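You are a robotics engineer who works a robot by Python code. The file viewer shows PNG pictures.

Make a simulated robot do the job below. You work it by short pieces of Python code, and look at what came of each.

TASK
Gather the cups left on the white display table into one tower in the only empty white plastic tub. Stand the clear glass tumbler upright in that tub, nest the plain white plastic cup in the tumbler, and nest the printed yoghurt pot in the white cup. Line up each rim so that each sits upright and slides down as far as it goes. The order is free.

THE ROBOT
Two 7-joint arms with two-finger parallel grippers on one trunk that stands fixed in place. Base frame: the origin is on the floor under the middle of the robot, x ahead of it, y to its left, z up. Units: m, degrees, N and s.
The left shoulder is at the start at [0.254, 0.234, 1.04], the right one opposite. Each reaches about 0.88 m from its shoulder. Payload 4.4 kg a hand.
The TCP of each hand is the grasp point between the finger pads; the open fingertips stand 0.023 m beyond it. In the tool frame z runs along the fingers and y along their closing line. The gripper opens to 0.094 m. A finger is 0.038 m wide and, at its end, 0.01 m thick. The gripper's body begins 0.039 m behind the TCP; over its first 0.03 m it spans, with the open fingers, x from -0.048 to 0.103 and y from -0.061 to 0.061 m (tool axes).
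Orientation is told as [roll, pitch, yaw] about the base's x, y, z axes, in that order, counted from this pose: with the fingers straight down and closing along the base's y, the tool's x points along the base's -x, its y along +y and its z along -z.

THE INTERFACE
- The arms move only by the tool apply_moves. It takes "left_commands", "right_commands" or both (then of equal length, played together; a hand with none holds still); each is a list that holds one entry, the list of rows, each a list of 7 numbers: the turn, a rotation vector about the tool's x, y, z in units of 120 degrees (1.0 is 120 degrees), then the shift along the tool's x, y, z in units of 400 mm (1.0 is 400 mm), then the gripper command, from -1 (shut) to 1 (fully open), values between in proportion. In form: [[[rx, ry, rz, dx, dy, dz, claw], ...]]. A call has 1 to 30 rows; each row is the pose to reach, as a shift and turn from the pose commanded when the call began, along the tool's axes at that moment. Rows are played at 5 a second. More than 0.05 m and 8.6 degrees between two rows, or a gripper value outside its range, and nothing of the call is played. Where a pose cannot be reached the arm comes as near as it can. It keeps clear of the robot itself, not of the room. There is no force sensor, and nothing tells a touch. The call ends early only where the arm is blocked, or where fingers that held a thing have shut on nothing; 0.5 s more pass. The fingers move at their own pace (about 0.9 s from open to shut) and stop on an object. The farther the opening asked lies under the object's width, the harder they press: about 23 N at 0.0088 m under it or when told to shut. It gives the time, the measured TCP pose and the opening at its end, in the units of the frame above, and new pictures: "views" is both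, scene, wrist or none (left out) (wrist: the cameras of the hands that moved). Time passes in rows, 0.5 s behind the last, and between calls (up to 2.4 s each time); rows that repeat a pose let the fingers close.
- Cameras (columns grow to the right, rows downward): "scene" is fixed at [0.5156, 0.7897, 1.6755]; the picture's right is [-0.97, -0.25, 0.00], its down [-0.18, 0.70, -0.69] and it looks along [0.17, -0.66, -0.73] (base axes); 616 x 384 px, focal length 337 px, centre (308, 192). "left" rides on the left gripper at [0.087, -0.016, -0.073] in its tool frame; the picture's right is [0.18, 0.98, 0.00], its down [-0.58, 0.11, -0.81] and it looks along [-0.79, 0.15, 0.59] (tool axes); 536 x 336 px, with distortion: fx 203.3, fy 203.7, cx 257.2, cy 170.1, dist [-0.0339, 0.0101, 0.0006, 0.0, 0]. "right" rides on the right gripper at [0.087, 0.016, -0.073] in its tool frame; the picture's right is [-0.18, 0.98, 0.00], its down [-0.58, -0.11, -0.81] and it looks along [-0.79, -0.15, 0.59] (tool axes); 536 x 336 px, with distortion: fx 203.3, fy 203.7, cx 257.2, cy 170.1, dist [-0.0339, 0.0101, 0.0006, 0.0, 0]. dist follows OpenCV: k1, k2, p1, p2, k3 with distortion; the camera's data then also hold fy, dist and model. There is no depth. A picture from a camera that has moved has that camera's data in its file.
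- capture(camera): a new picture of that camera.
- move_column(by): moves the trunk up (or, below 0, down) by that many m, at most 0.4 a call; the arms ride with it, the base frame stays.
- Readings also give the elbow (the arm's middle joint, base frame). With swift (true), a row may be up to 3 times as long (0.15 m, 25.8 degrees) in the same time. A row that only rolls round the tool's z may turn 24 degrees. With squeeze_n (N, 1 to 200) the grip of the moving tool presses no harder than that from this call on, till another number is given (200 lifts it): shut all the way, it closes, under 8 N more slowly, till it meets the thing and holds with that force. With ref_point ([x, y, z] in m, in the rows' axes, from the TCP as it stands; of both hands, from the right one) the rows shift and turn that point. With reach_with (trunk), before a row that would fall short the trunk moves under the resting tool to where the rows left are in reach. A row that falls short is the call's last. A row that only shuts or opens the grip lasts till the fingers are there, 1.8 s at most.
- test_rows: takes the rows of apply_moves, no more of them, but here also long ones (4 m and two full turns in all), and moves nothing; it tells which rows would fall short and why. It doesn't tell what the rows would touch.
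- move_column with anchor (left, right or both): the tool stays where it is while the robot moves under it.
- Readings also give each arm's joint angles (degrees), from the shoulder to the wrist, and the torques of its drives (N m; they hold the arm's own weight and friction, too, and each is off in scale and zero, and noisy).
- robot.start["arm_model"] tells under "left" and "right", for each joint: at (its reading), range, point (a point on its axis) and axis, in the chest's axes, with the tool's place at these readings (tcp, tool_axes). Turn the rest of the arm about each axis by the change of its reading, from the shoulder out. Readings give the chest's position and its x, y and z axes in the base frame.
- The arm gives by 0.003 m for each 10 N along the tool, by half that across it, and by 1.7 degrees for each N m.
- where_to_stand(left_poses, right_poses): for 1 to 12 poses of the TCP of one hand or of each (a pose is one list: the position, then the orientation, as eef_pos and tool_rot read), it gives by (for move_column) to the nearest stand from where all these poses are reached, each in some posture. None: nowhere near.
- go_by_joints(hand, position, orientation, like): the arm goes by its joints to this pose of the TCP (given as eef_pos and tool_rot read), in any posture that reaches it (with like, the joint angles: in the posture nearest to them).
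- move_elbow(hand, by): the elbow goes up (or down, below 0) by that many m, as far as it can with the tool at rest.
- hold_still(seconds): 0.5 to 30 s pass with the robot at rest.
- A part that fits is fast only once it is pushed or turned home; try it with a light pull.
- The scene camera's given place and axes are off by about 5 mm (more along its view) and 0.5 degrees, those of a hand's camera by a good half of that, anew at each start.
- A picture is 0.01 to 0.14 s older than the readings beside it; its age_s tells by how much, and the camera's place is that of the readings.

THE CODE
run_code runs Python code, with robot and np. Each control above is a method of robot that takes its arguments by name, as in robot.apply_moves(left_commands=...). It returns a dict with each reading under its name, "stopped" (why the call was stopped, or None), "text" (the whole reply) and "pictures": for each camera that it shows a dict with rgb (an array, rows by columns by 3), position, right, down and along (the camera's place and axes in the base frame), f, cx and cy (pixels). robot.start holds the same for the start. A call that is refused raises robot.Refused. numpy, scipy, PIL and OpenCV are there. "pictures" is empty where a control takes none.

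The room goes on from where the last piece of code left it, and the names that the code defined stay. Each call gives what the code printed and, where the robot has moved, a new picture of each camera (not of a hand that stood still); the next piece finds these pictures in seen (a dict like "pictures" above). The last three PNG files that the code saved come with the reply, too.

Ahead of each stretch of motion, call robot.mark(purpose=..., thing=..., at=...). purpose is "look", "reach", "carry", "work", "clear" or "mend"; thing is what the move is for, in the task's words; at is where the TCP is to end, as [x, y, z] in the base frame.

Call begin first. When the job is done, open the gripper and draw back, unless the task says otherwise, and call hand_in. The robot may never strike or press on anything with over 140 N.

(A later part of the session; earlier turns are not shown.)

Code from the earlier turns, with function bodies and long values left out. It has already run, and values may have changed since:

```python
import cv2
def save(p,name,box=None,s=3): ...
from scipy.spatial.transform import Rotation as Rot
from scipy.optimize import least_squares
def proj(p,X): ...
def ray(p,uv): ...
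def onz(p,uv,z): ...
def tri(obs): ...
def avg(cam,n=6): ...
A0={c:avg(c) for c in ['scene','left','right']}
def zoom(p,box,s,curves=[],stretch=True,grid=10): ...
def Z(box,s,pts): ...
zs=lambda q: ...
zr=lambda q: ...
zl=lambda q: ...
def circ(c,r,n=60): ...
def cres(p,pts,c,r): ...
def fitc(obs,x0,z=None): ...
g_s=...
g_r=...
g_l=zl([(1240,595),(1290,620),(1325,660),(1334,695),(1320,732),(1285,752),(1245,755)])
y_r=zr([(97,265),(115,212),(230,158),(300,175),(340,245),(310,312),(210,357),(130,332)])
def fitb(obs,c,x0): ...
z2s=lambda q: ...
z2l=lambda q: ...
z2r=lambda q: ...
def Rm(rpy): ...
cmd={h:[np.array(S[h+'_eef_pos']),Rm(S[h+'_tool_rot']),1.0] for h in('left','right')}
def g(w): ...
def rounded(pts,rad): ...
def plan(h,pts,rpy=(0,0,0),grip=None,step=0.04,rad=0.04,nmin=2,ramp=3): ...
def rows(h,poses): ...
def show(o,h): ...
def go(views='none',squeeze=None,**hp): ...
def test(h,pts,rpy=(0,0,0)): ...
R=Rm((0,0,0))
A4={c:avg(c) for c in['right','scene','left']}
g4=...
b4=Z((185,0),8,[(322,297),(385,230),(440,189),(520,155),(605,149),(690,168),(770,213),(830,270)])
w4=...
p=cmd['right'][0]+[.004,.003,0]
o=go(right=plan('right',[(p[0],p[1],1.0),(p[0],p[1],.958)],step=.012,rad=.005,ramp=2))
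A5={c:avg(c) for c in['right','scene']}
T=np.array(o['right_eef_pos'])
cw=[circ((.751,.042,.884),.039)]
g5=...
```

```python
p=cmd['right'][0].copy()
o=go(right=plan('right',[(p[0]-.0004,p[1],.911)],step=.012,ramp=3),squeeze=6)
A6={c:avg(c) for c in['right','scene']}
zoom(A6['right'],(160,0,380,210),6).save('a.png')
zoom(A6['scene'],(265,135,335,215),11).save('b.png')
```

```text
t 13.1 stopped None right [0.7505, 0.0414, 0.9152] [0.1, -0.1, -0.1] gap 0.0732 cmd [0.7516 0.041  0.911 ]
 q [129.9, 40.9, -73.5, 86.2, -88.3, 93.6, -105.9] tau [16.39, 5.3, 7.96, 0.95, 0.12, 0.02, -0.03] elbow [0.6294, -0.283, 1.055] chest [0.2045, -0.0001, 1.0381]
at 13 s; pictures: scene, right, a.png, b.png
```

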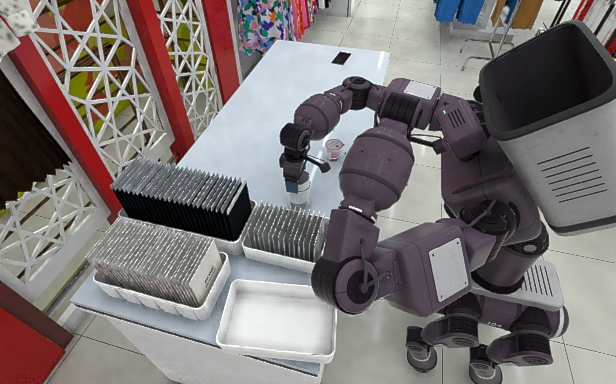

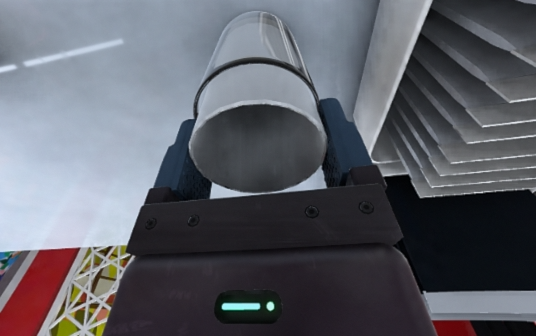

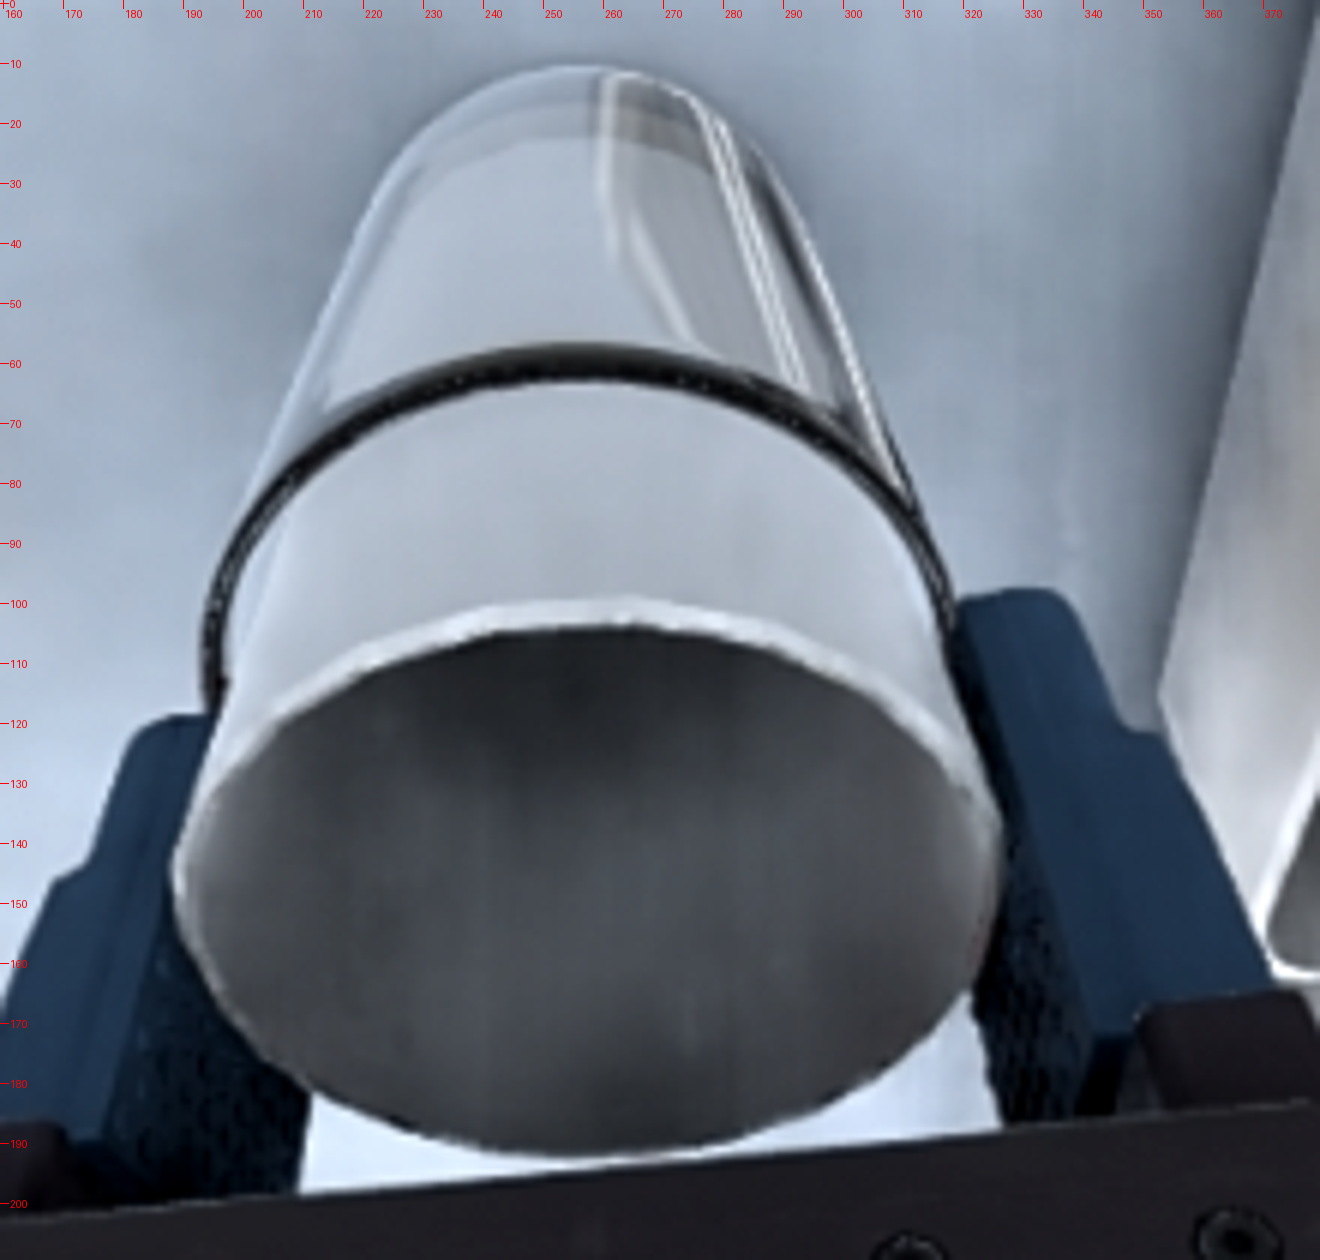

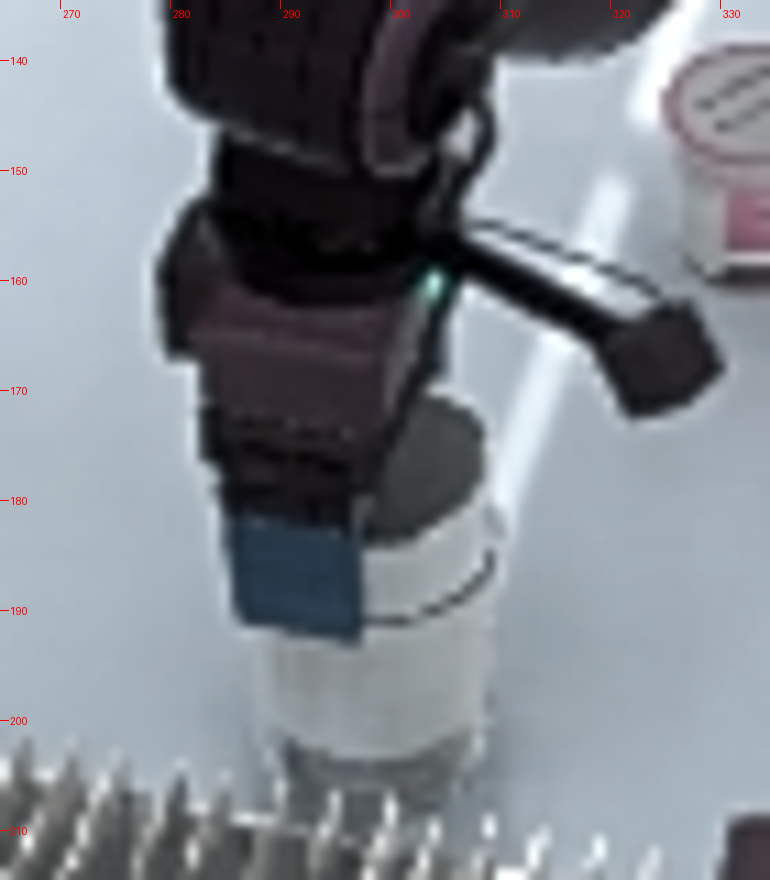

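```python
w6=Z((160,0),6,[(173,885),(205,790),(270,720),(360,655),(480,610),(570,599),(650,598),(780,625),(890,685),(965,755),(1003,840),(995,915),(955,1010),(880,1078),(780,1128),(680,1153),(580,1159),(460,1144),(350,1108),(260,1050),(200,975)])
g6=Z((160,0),6,[(212,680),(217,595),(255,510),(325,440),(420,387),(500,366),(580,360),(670,369),(770,403),(850,460),(910,530),(945,610)])
for z in(.912,.915,.918):print(fitc([(A6['right'],w6)],[.75,.04,.9,.036],z))
for z in(.881,.884,.887):print(fitc([(A6['right'],g6)],[.75,.04,.9,.039],z))
print(fitc([(A6['right'],g6),(A5['right'],g5),(A4['right'],g4)],[.75,.04,.884,.039]))
d=np.abs(A6['scene']['rgb'].astype(int)-A0['scene']['rgb']).max(2);print(d[138:162,324:345].max())
zoom(A4['right'],(0,0,80,80),10,[circ((.675,-.219,.868),.034)]).save('a.png')
```

```text
(array([0.7548, 0.0416, 0.912 , 0.039 ]), 0.8)
(array([0.7512, 0.0423, 0.915 , 0.0375]), 0.8)
(array([0.7476, 0.0429, 0.918 , 0.0359]), 0.8)
(array([0.7529, 0.0406, 0.881 , 0.04  ]), 0.21)
(array([0.7505, 0.041 , 0.884 , 0.0388]), 0.21)
(array([0.748 , 0.0415, 0.887 , 0.0377]), 0.21)
(array([0.7501, 0.041 , 0.8842, 0.0388]), 1.06)
86
at 13 s; pictures: a.png
```

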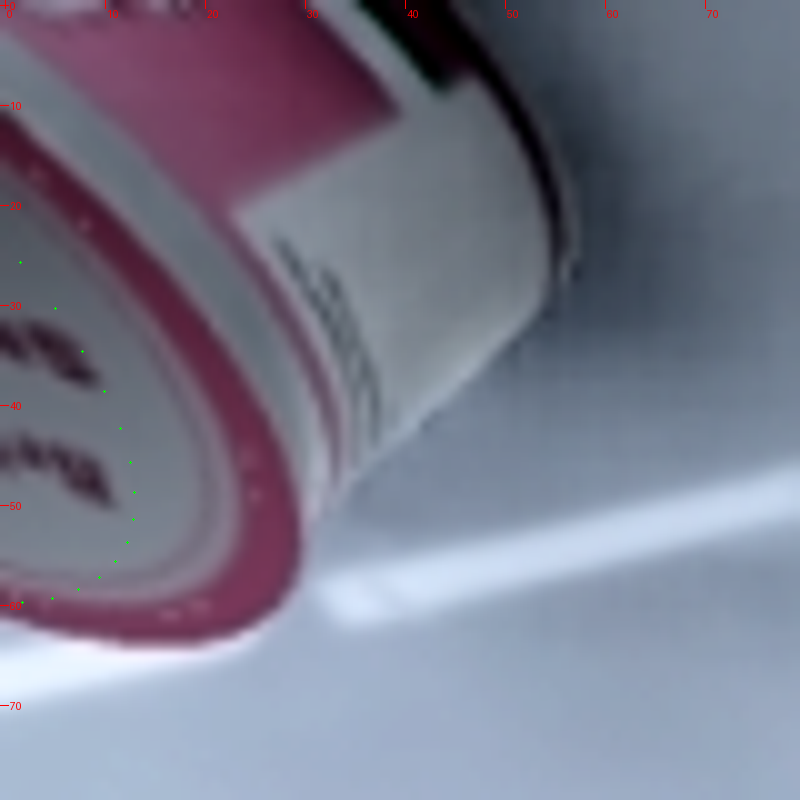

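```python
y4=Z((0,0),10,[(5,108),(100,195),(200,315),(270,435),(302,545),(280,610),(220,642),(150,649),(60,638),(5,626)])
xy,e=fitc([(A4['right'],y4),(A0['right'],y_r)],[.68,-.219,.86,.034]);print(xy,e)
assert abs(xy[0]-.68)<.015 and abs(xy[1]+.218)<.015 and abs(xy[2]-.86)<.015
robot.mark(purpose='clear',thing='plain white plastic cup',at=[0.751,0.041,0.914])
p=cmd['right'][0].copy();p[2]=.914
o=go(right=[(p,R,1.)])
robot.mark(purpose='reach',thing='printed yoghurt pot',at=[float(xy[0]),float(xy[1]),.875])
o=go(right=plan('right',[(p[0],p[1],.985),(xy[0]+.005,xy[1]+.02,.965),(xy[0],xy[1],.897)],step=.045,rad=.04))
A7={c:avg(c) for c in['right','scene']}
zoom(A7['right'],(160,0,380,190),6,[circ(xy[:3],xy[3])]).save('a.png')
zoom(A7['scene'],(265,115,365,215),9).save('b.png')
```

```text
[ 0.6835 -0.218   0.8596  0.0345] 0.4
t 14.0 stopped None right [0.7503, 0.0415, 0.9148] [0.0, -0.1, 0.0] gap 0.0942 cmd [0.7516 0.041  0.914 ]
 q [129.9, 40.9, -73.5, 86.3, -88.4, 93.6, -105.8] tau [18.8, 7.15, 11.49, -0.23, -0.01, -0.17, -0.14] elbow [0.6294, -0.283, 1.055] chest [0.2048, -0.0001, 1.0381]
t 16.6 stopped None right [0.6823, -0.2171, 0.8973] [0.0, -0.1, 0.0] gap 0.0942 cmd [ 0.6835 -0.218   0.897 ]
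 q [116.7, 81.0, -68.7, 117.2, -85.8, 88.9, -116.0] tau [13.55, 8.83, 10.73, -0.7, 0.06, 0.11, -0.01] elbow [0.504, -0.5131, 1.062] chest [0.2046, -0.0001, 1.0387]
at 17 s; pictures: scene, right, a.png, b.png
```

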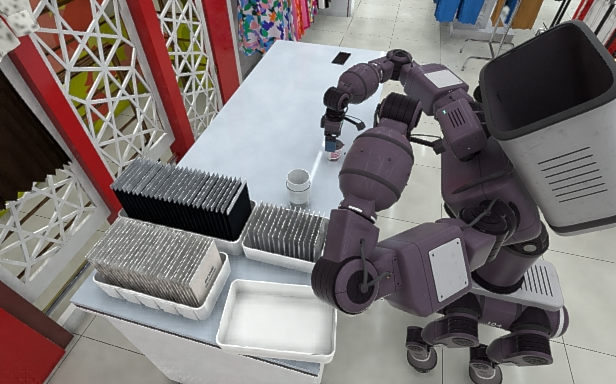

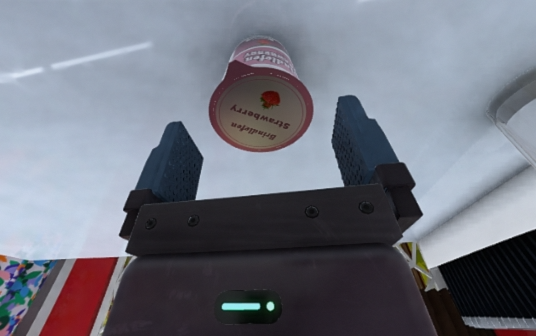

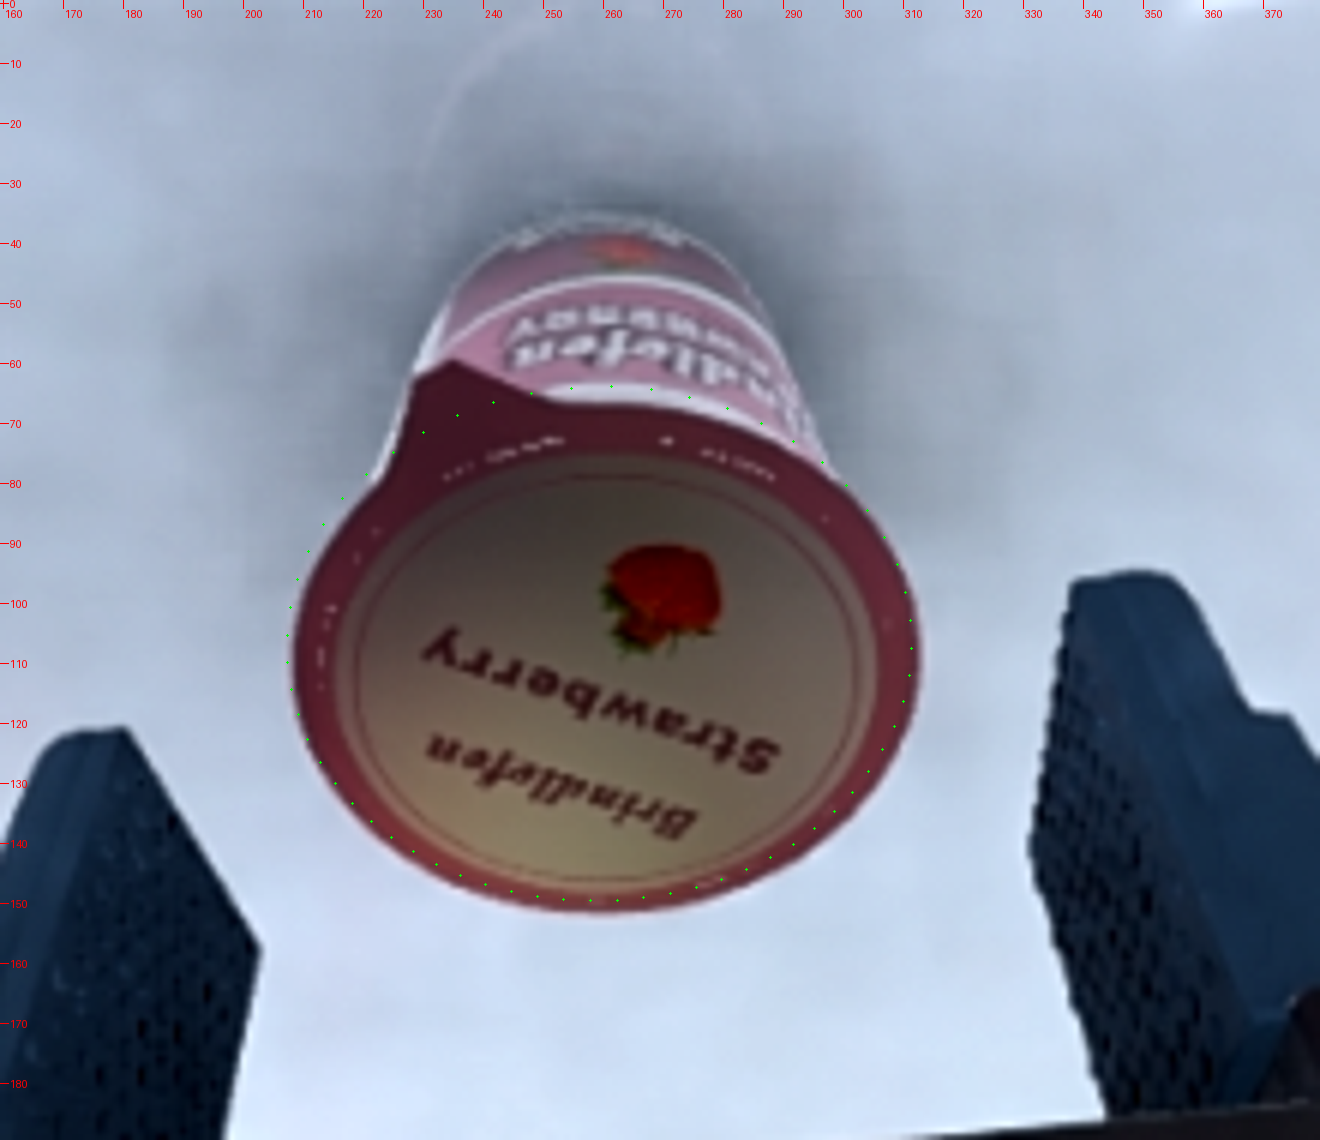

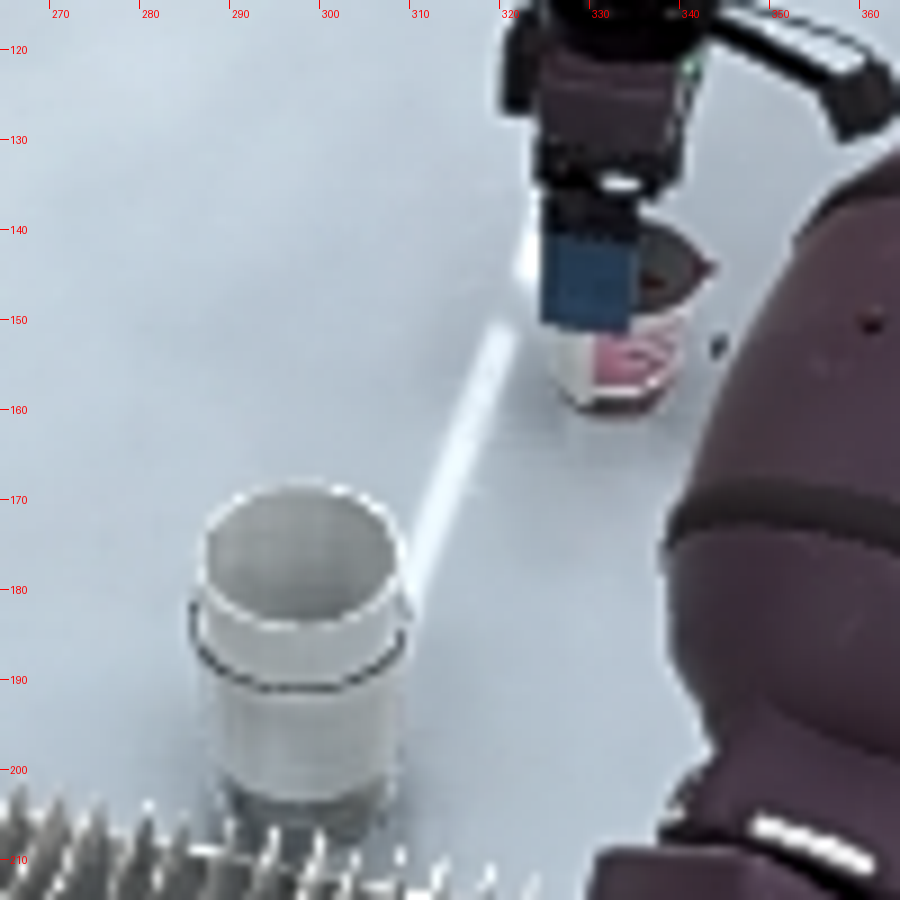

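```python
y7=Z((160,0),6,[(292,670),(305,590),(345,520),(600,402),(680,407),(770,434),(850,492),(902,570),(921,655),(900,750),(840,828),(740,888),(605,914),(480,892),(385,840),(318,760)])
print(fitc([(A4['right'],y4),(A0['right'],y_r),(A7['right'],y7)],[.68,-.219,.86,.034]))
print(fitc([(A4['right'],y4),(A7['right'],y7)],[.68,-.219,.86,.034]))
for z in(.857,.86,.863):print(fitc([(A7['right'],y7)],[.68,-.219,.86,.034],z))
```

```text
(array([ 0.684 , -0.2172,  0.861 ,  0.0344]), 0.58)
(array([ 0.6839, -0.2171,  0.8611,  0.0344]), 0.62)
(array([ 0.6876, -0.2178,  0.857 ,  0.0359]), 0.16)
(array([ 0.6852, -0.2174,  0.86  ,  0.035 ]), 0.16)
(array([ 0.6828, -0.217 ,  0.863 ,  0.034 ]), 0.16)
at 17 s; pictures: none, as the robot has not moved
```

```python
robot.mark(purpose='reach',thing='printed yoghurt pot',at=[.684,-.217,.877])
ps=plan('right',[(.6852,-.2178,.877)],step=.01,ramp=2)
o=go(right=ps+[(ps[-1][0],R,-1.)],squeeze=10)
A8={c:avg(c) for c in['right','scene']}
zoom(A8['right'],(160,0,380,190),6).save('a.png')
```

```text
t 19.5 stopped None right [0.6838, -0.2186, 0.8782] [0.0, 0.0, 0.0] gap 0.0675 cmd [ 0.6852 -0.2178  0.877 ]
 q [114.8, 80.3, -69.4, 116.8, -87.8, 87.3, -116.2] tau [12.96, 8.96, 10.92, -0.15, 0.09, -0.03, -0.07] elbow [0.5042, -0.5158, 1.0545] chest [0.2044, -0.0001, 1.0388]
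at 20 s; pictures: scene, right, a.png
```

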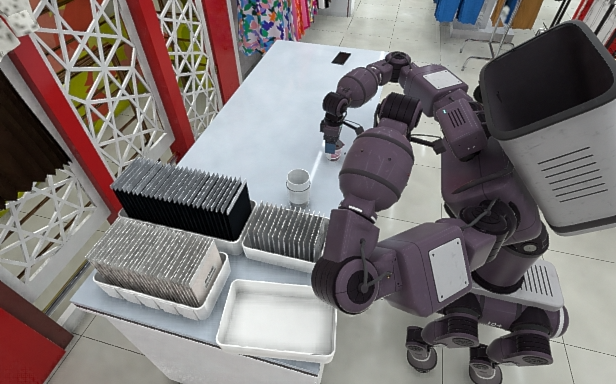

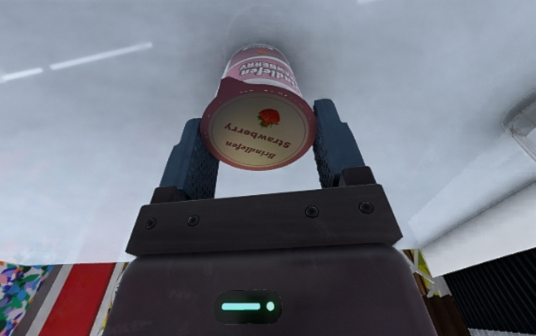

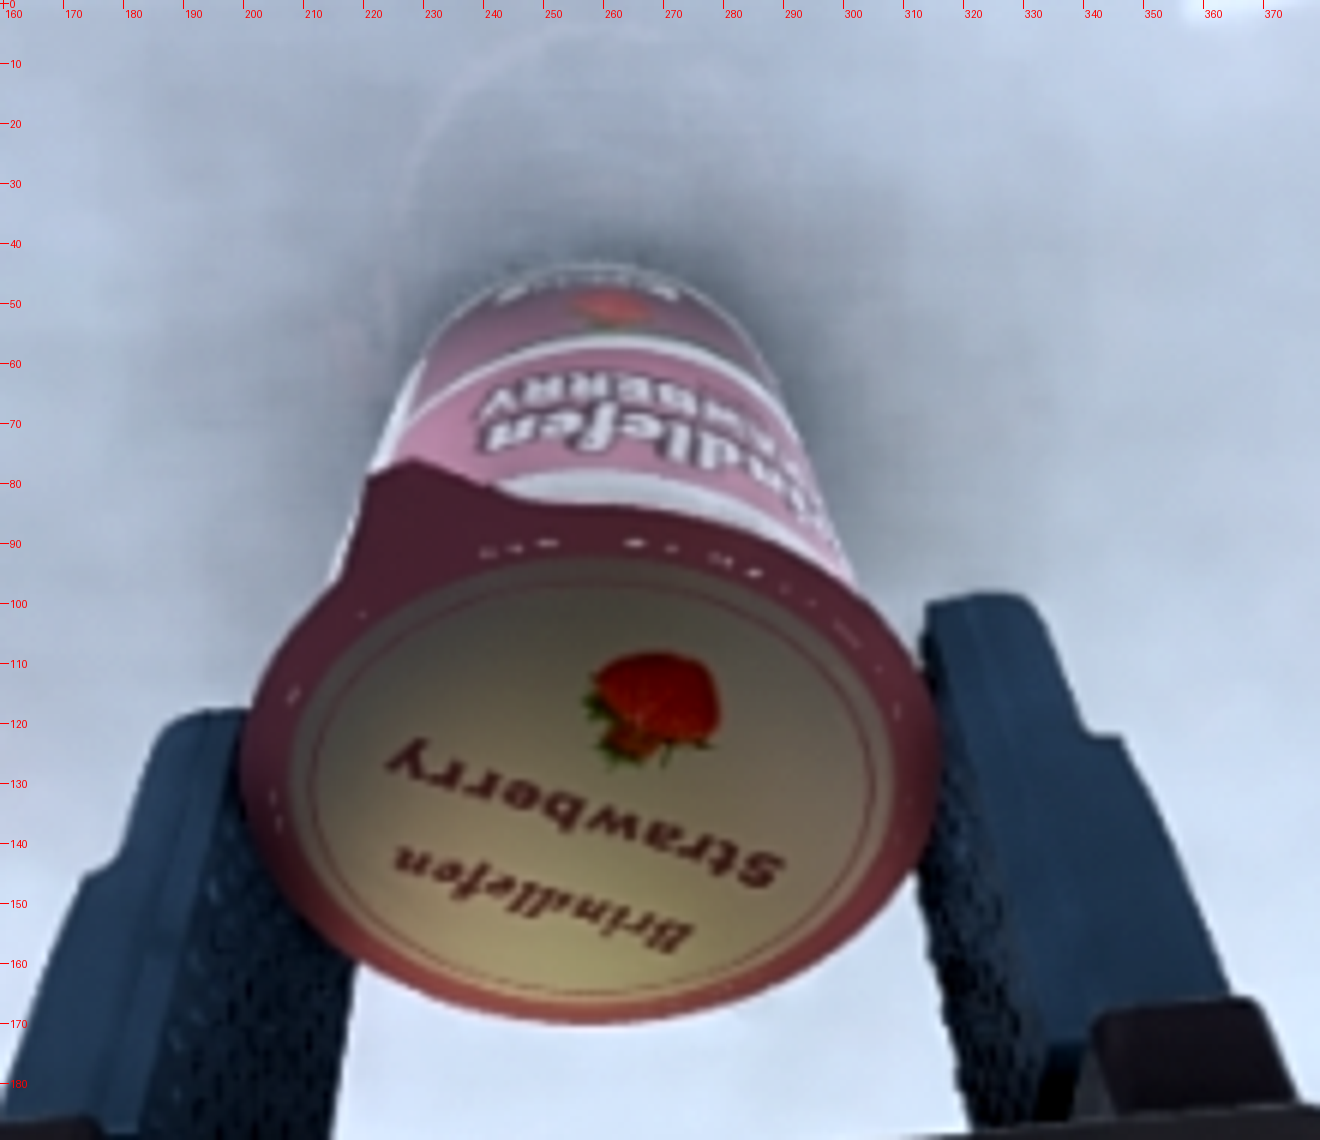

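```python
robot.mark(purpose='carry',thing='printed yoghurt pot',at=[.75,.042,.942])
p=cmd['right'][0].copy()
o=go(right=plan('right',[(p[0]+.003,p[1]+.01,.98),(.745,.015,1.045),(.751,.0415,1.012)],step=.038,rad=.06,ramp=4))
A9={c:avg(c) for c in['right','scene']}
zoom(A9['right'],(160,0,380,190),6,[circ((.7495,.0422,.917),.0367)]).save('a.png')
zoom(A9['scene'],(265,135,335,215),11).save('b.png')
```

```text
t 22.5 stopped None right [0.7508, 0.0402, 1.0124] [-0.1, -0.1, 0.0] gap 0.0675 cmd [0.751  0.0415 1.012 ]
 q [137.1, 41.1, -69.5, 82.8, -82.8, 101.2, -106.7] tau [20.03, 6.32, 11.87, -1.29, -0.01, -0.12, 0.01] elbow [0.6241, -0.2731, 1.1002] chest [0.2049, -0.0001, 1.0384]
at 23 s; pictures: scene, right, a.png, b.png
```

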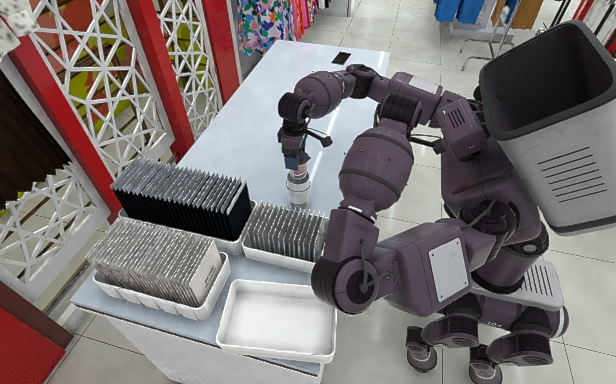

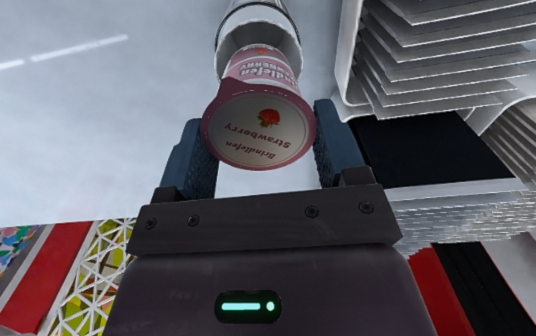

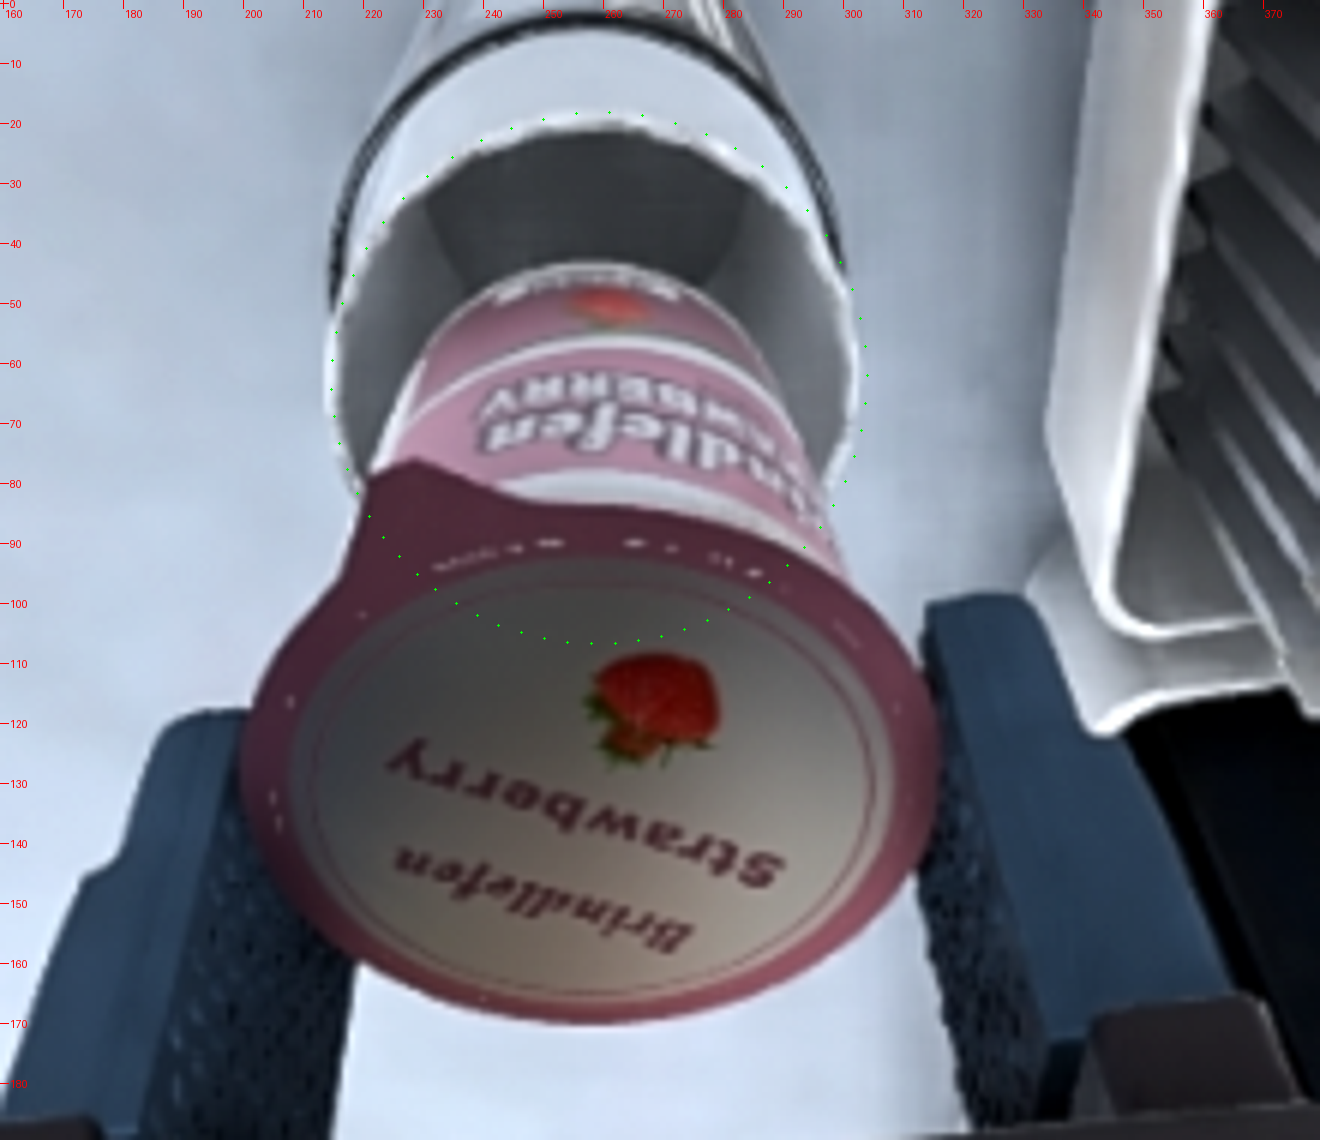

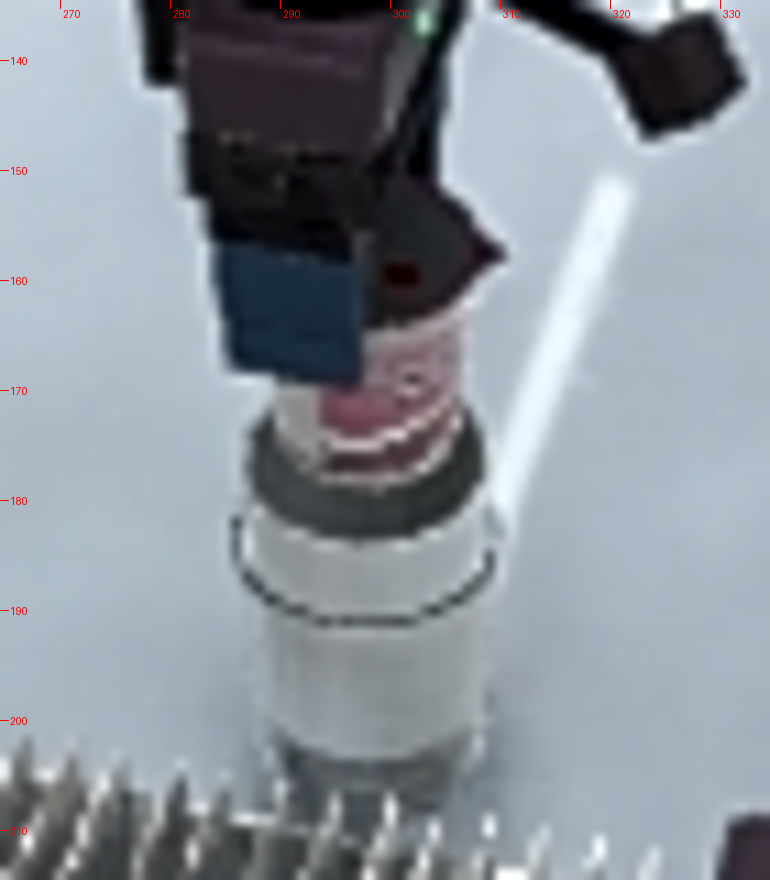

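```python
T=np.array(o['right_eef_pos'])
w9=Z((160,0),6,[(345,480),(324,385),(338,290),(385,205),(470,138),(560,112),(640,114),(730,145),(800,208),(845,290),(861,375),(845,465)])
y9=Z((160,0),6,[(239,765),(258,680),(305,612),(590,502),(690,512),(790,546),(870,603),(920,670),(941,755),(918,865),(850,945),(740,1003),(595,1026),(460,1008),(350,955),(270,870)])
a=fitc([(A9['right'],w9)],[.75,.04,.9,.036],.917)[0];print(a)
for dz in(.015,.016,.017): b=fitc([(A9['right'],y9)],[.75,.04,.9,.034],T[2]-dz)[0];print(dz,b,b[:2]-T[:2])
p=cmd['right'][0]+[-.0003,.0003,0]
o=go(right=plan('right',[(p[0],p[1],.9425)],step=.016,ramp=3))
A10={c:avg(c) for c in['right','scene']}
zoom(A10['right'],(160,0,380,190),6).save('a.png')
zoom(A10['scene'],(265,135,335,215),11).save('b.png')
```

```text
[0.749  0.0413 0.917  0.0367]
0.015 [0.7474 0.0415 0.9974 0.0337] [-0.0034  0.0013]
0.016 [0.7483 0.0413 0.9964 0.034 ] [-0.0025  0.0011]
0.017 [0.7493 0.0411 0.9954 0.0344] [-0.0015  0.0009]
t 24.4 stopped None right [0.7496, 0.0414, 0.9448] [-0.2, -0.2, 0.2] gap 0.0675 cmd [0.7507 0.0418 0.9425]
 q [132.0, 40.8, -72.6, 85.4, -86.6, 95.8, -106.1] tau [16.78, 5.24, 8.75, 0.04, 0.32, -0.18, -0.02] elbow [0.6249, -0.2766, 1.0716] chest [0.2023, 0.0002, 1.0396]
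at 24 s; pictures: scene, right, a.png, b.png
```

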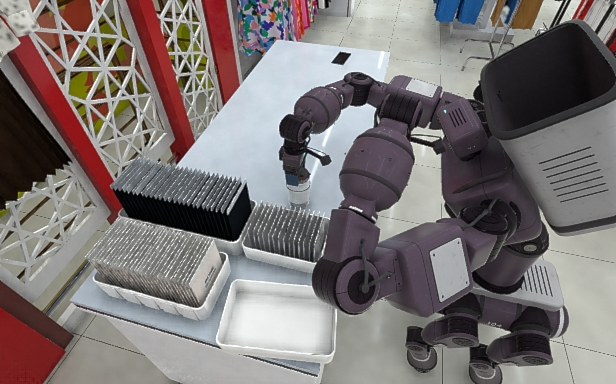

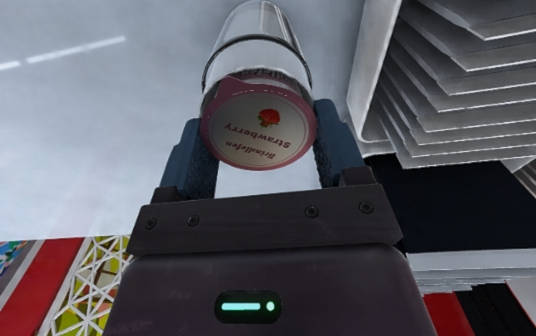

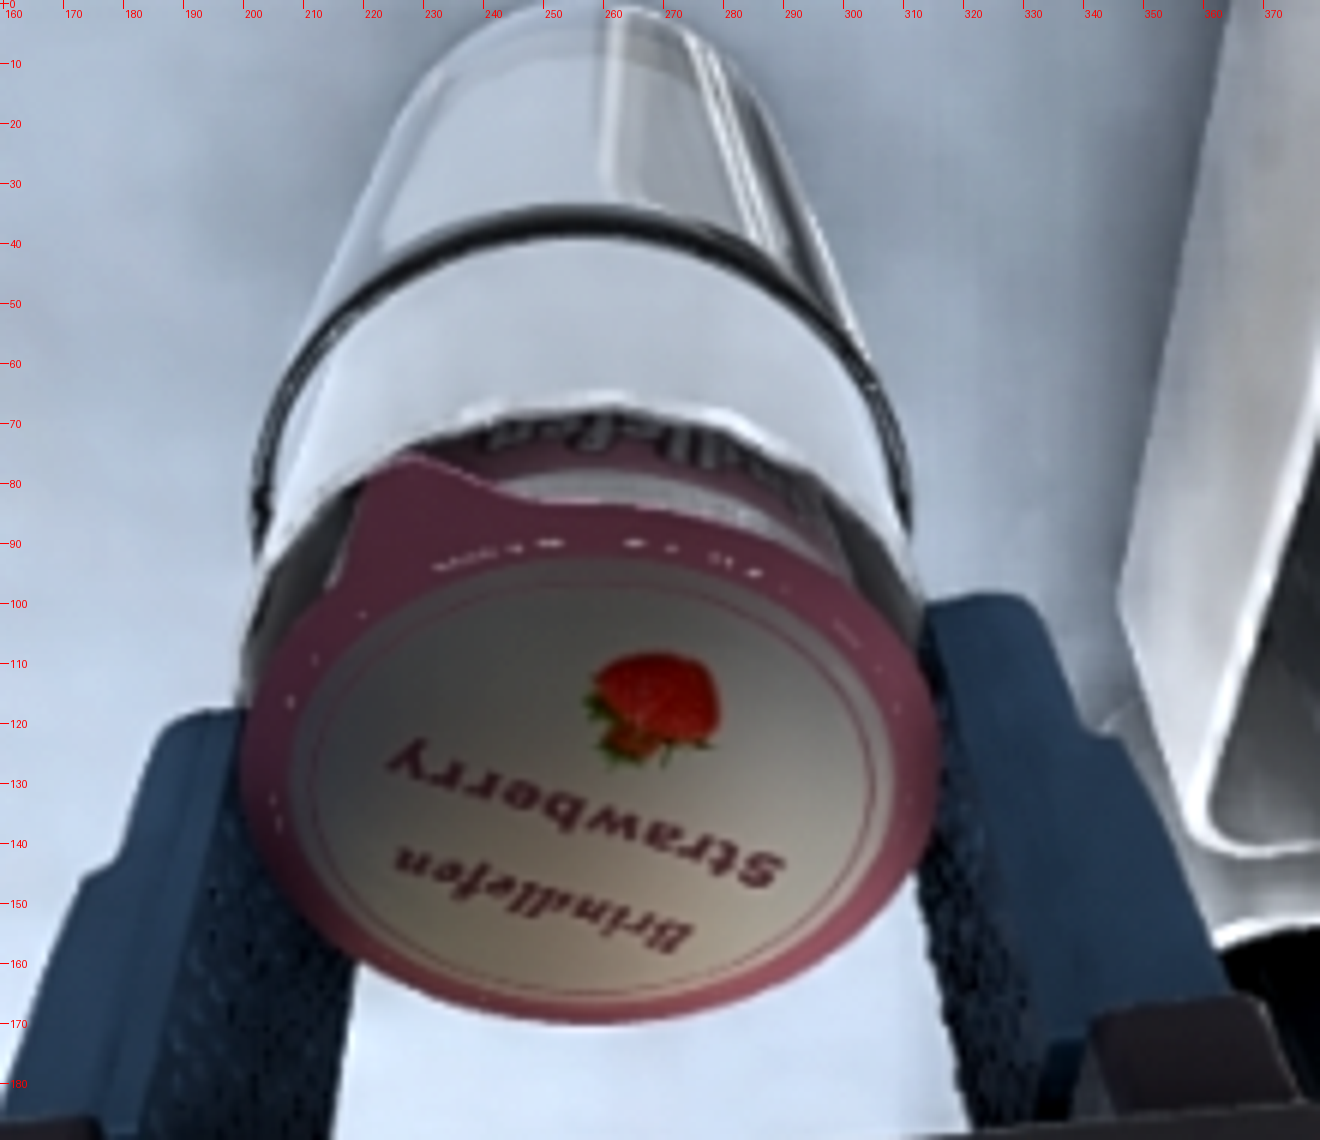

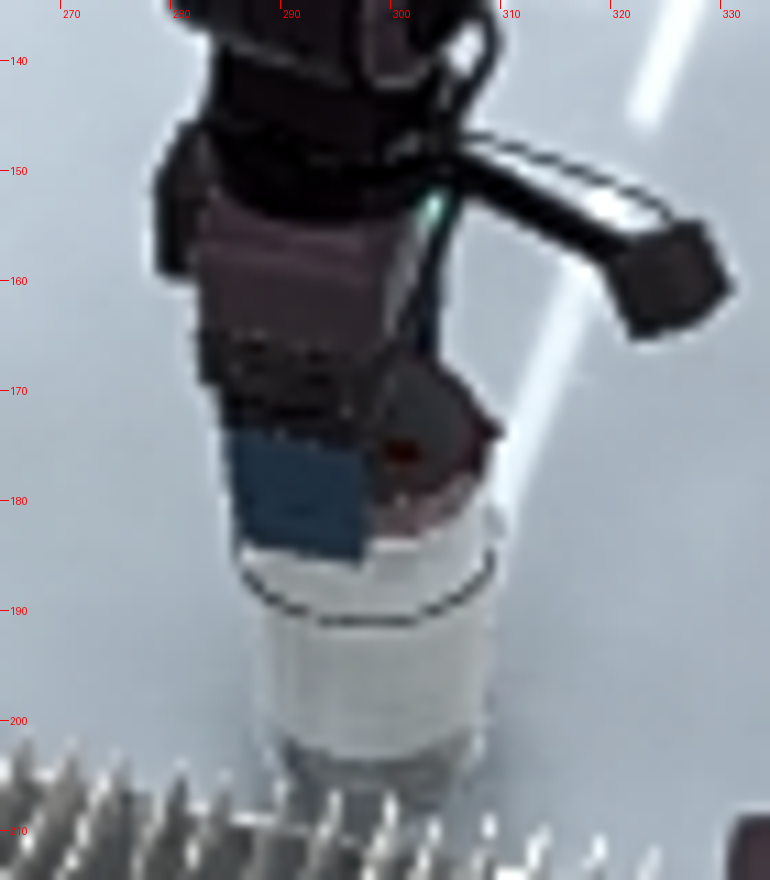

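```python
T=np.array(o['right_eef_pos'])
w10=Z((160,0),6,[(236,690),(245,600),(480,408),(545,396),(615,390),(735,411),(820,457),(890,530),(918,590)])
w10i=Z((160,0),6,[(247,640),(270,570),(330,497),(420,444),(500,417),(610,407),(725,428),(810,472),(880,540),(912,600)])
for z in(.917,.919,.921):print(fitc([(A10['right'],w10)],[.75,.04,.9,.036],z),fitc([(A10['right'],w10i)],[.75,.04,.9,.035],z))
print(fitc([(A10['right'],y9)],[.75,.04,.9,.034],T[2]-.016))
```

```text
(array([0.7478, 0.0427, 0.917 , 0.0362]), 0.58) (array([0.7485, 0.0425, 0.917 , 0.0356]), 0.27)
(array([0.7461, 0.043 , 0.919 , 0.0355]), 0.58) (array([0.7468, 0.0428, 0.919 , 0.0348]), 0.27)
(array([0.7444, 0.0433, 0.921 , 0.0348]), 0.58) (array([0.7451, 0.0432, 0.921 , 0.0341]), 0.27)
(array([0.7493, 0.043 , 0.9288, 0.0347]), 0.22)
at 24 s; pictures: none, as the robot has not moved
```

```python
robot.mark(purpose='clear',thing='printed yoghurt pot',at=[.75,.042,.947])
p=cmd['right'][0].copy();p[2]=.947;p[0]-=.0007
o=go(right=[(p,R,-1.),(p,R,1.)])
A11={c:avg(c) for c in['right','scene']}
zoom(A11['right'],(160,0,380,190),6).save('a.png')
zoom(A11['scene'],(265,135,335,215),11).save('b.png')
```

```text
t 25.3 stopped None right [0.7497, 0.0404, 0.9472] [0.2, -0.2, 0.1] gap 0.094 cmd [0.75   0.0418 0.947 ]
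 q [131.9, 41.2, -72.3, 86.0, -86.4, 95.7, -105.9] tau [18.72, 7.67, 11.36, -0.82, 0.09, 0.03, -0.13] elbow [0.6277, -0.2819, 1.0721] chest [0.2033, -0.0, 1.0407]
at 25 s; pictures: scene, right, a.png, b.png
```

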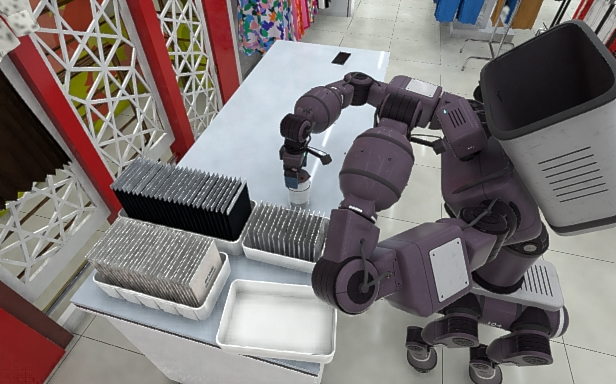

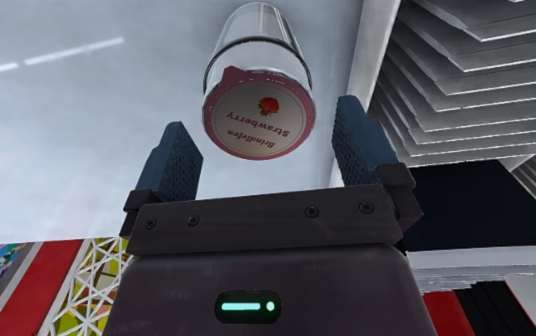

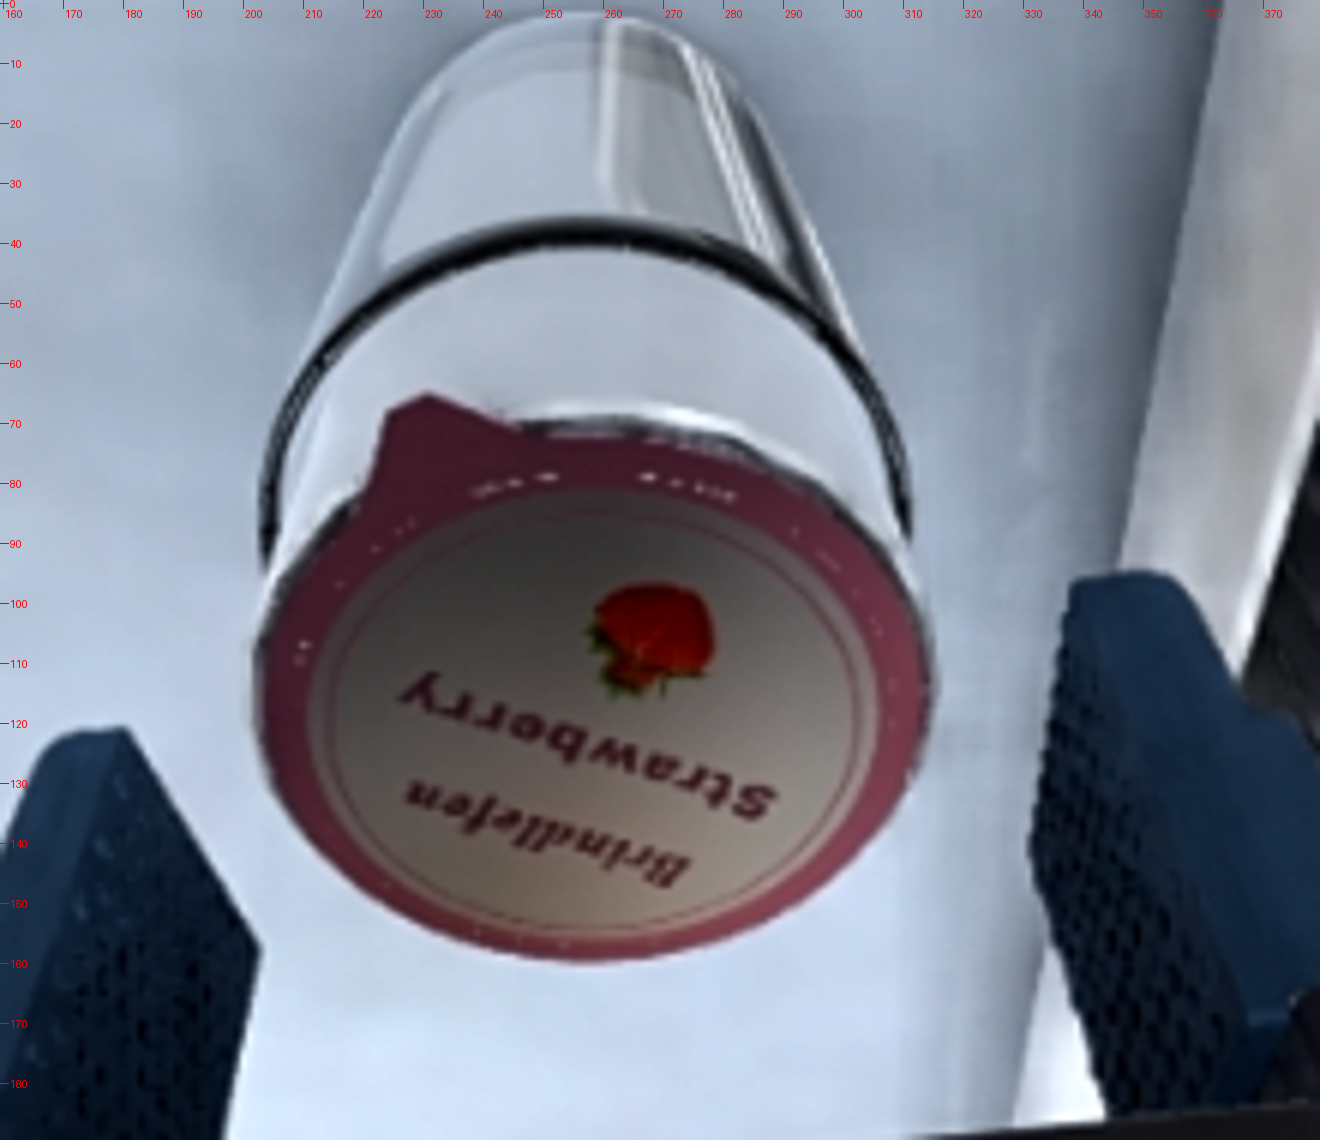

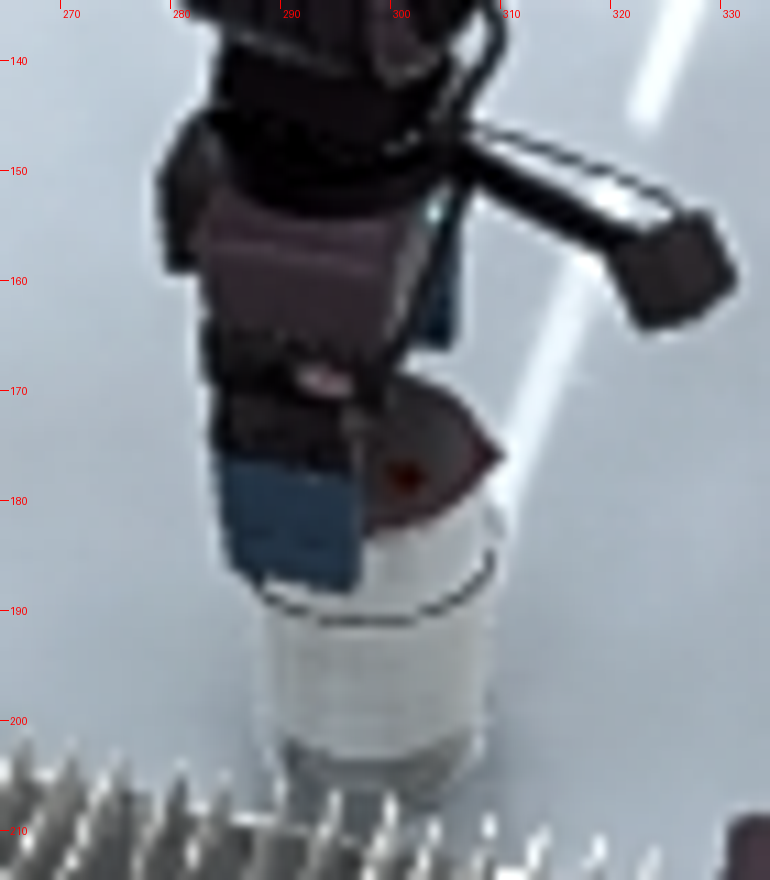

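```python
y11=Z((160,0),6,[(261,715),(275,625),(320,550),(590,438),(690,447),(780,480),(855,540),(905,615),(923,700),(903,800),(835,885),(730,943),(590,966),(460,944),(355,888),(287,810)])
def fit5(obs,r,x0):
    def f(x):
        C=circ([0,0,0],r,720)@Rot.from_rotvec([x[3],x[4],0]).as_matrix().T+x[:3]
        out=[]
        for p,pts in obs:
            q=(proj(p,C)*100).astype(np.float32)
            out+=[cv2.pointPolygonTest(q,(float(u*100),float(v*100)),True)/100 for u,v in pts]
        return np.array(out)
    def J(x):
        h=[2e-4]*3+[3e-3]*2
        return np.array([(f(x+np.eye(5)[i]*h[i])-f(x-np.eye(5)[i]*h[i]))/2/h[i] for i in range(5)]).T
    r_=least_squares(f,list(x0)+[0,0],jac=J,x_scale=[.01]*3+[.2]*2)
    return r_.x[:3].round(4),np.degrees(r_.x[3:]).round(1),np.sqrt(np.mean(r_.fun**2)).round(2)
print('now',fit5([(A11['right'],y11)],.0344,[.75,.04,.92]))
print('on table',fit5([(A7['right'],y7)],.0344,[.684,-.217,.86]))
def pad(a,b):
    n=max(len(a),len(b));return a+[a[-1]]*(n-len(a)),b+[b[-1]]*(n-len(b))
pr=plan('right',[(.745,.03,1.01),(.60,-.30,1.07)],step=.047,rad=.05)
pl=plan('left',[(.74,.05,1.05),(.75,.041,.965)],step=.04,rad=.07)
pl=[tuple(cmd['left'])]*3+pl
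pr,pl=pad(pr,pl)
print(len(pr),[round(float(np.linalg.norm(a[0]-b[0])),2) for a,b in zip(pr,pl)])
print(robot.test_rows(left_commands=rows('left',pl),right_commands=rows('right',pr))['text'])
print(o['left_eef_pos'],o['left_tool_rot'],cmd['left'][0])
```

```text
now (array([0.7472, 0.0417, 0.9197]), array([ 0.1, -1.3]), np.float64(0.21))
on table (array([ 0.6838, -0.2172,  0.8617]), array([ 0.1, -0.2]), np.float64(0.15))
15 [0.34, 0.33, 0.33, 0.32, 0.32, 0.31, 0.32, 0.33, 0.36, 0.38, 0.38, 0.38, 0.38, 0.38, 0.39]
every row is in reach
[0.4854, 0.1773, 1.1283] [0.0, 0.1, 0.0] [0.4844 0.1782 1.1272]
at 25 s; pictures: scene
```

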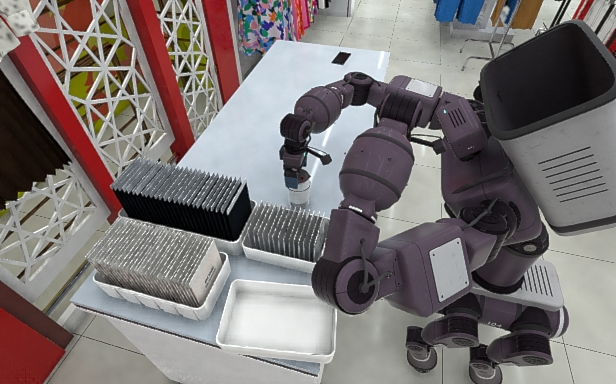

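```python
robot.mark(purpose='reach',thing='clear glass tumbler',at=[.75,.041,.89])
o=go(left=pl,right=pr)
A12={c:avg(c) for c in['left','right','scene']}
cw=[circ((.7502,.041,.884),.0389),circ((.7475,.0417,.9197),.0344)]
zoom(A12['left'],(160,0,380,190),6,cw).save('a.png')
zoom(A12['scene'],(265,135,335,215),11).save('b.png')
```

```text
t 28.8 stopped None left [0.7504, 0.0401, 0.9674] [0.1, 0.1, 0.0] gap 0.0941 cmd [0.75  0.041 0.965]
 q [132.3, 52.9, -72.8, 93.4, 97.2, -95.9, 70.6] tau [19.97, 6.92, 11.7, -0.65, 0.04, 0.03, -0.1] elbow [0.6093, 0.3523, 1.0901] chest [0.2031, -0.0001, 1.041]
t 28.8 stopped None right [0.6009, -0.3022, 1.0709] [0.2, -0.2, 0.1] gap 0.094 cmd [ 0.6  -0.3   1.07]
 q [128.1, 99.5, -56.9, 122.5, -65.0, 104.6, -122.0] tau [8.61, 4.08, 9.4, -4.2, 0.04, -0.02, -0.1] elbow [0.4019, -0.5652, 1.1322] chest [0.2031, -0.0001, 1.041]
at 29 s; pictures: scene, right, left, a.png, b.png
```

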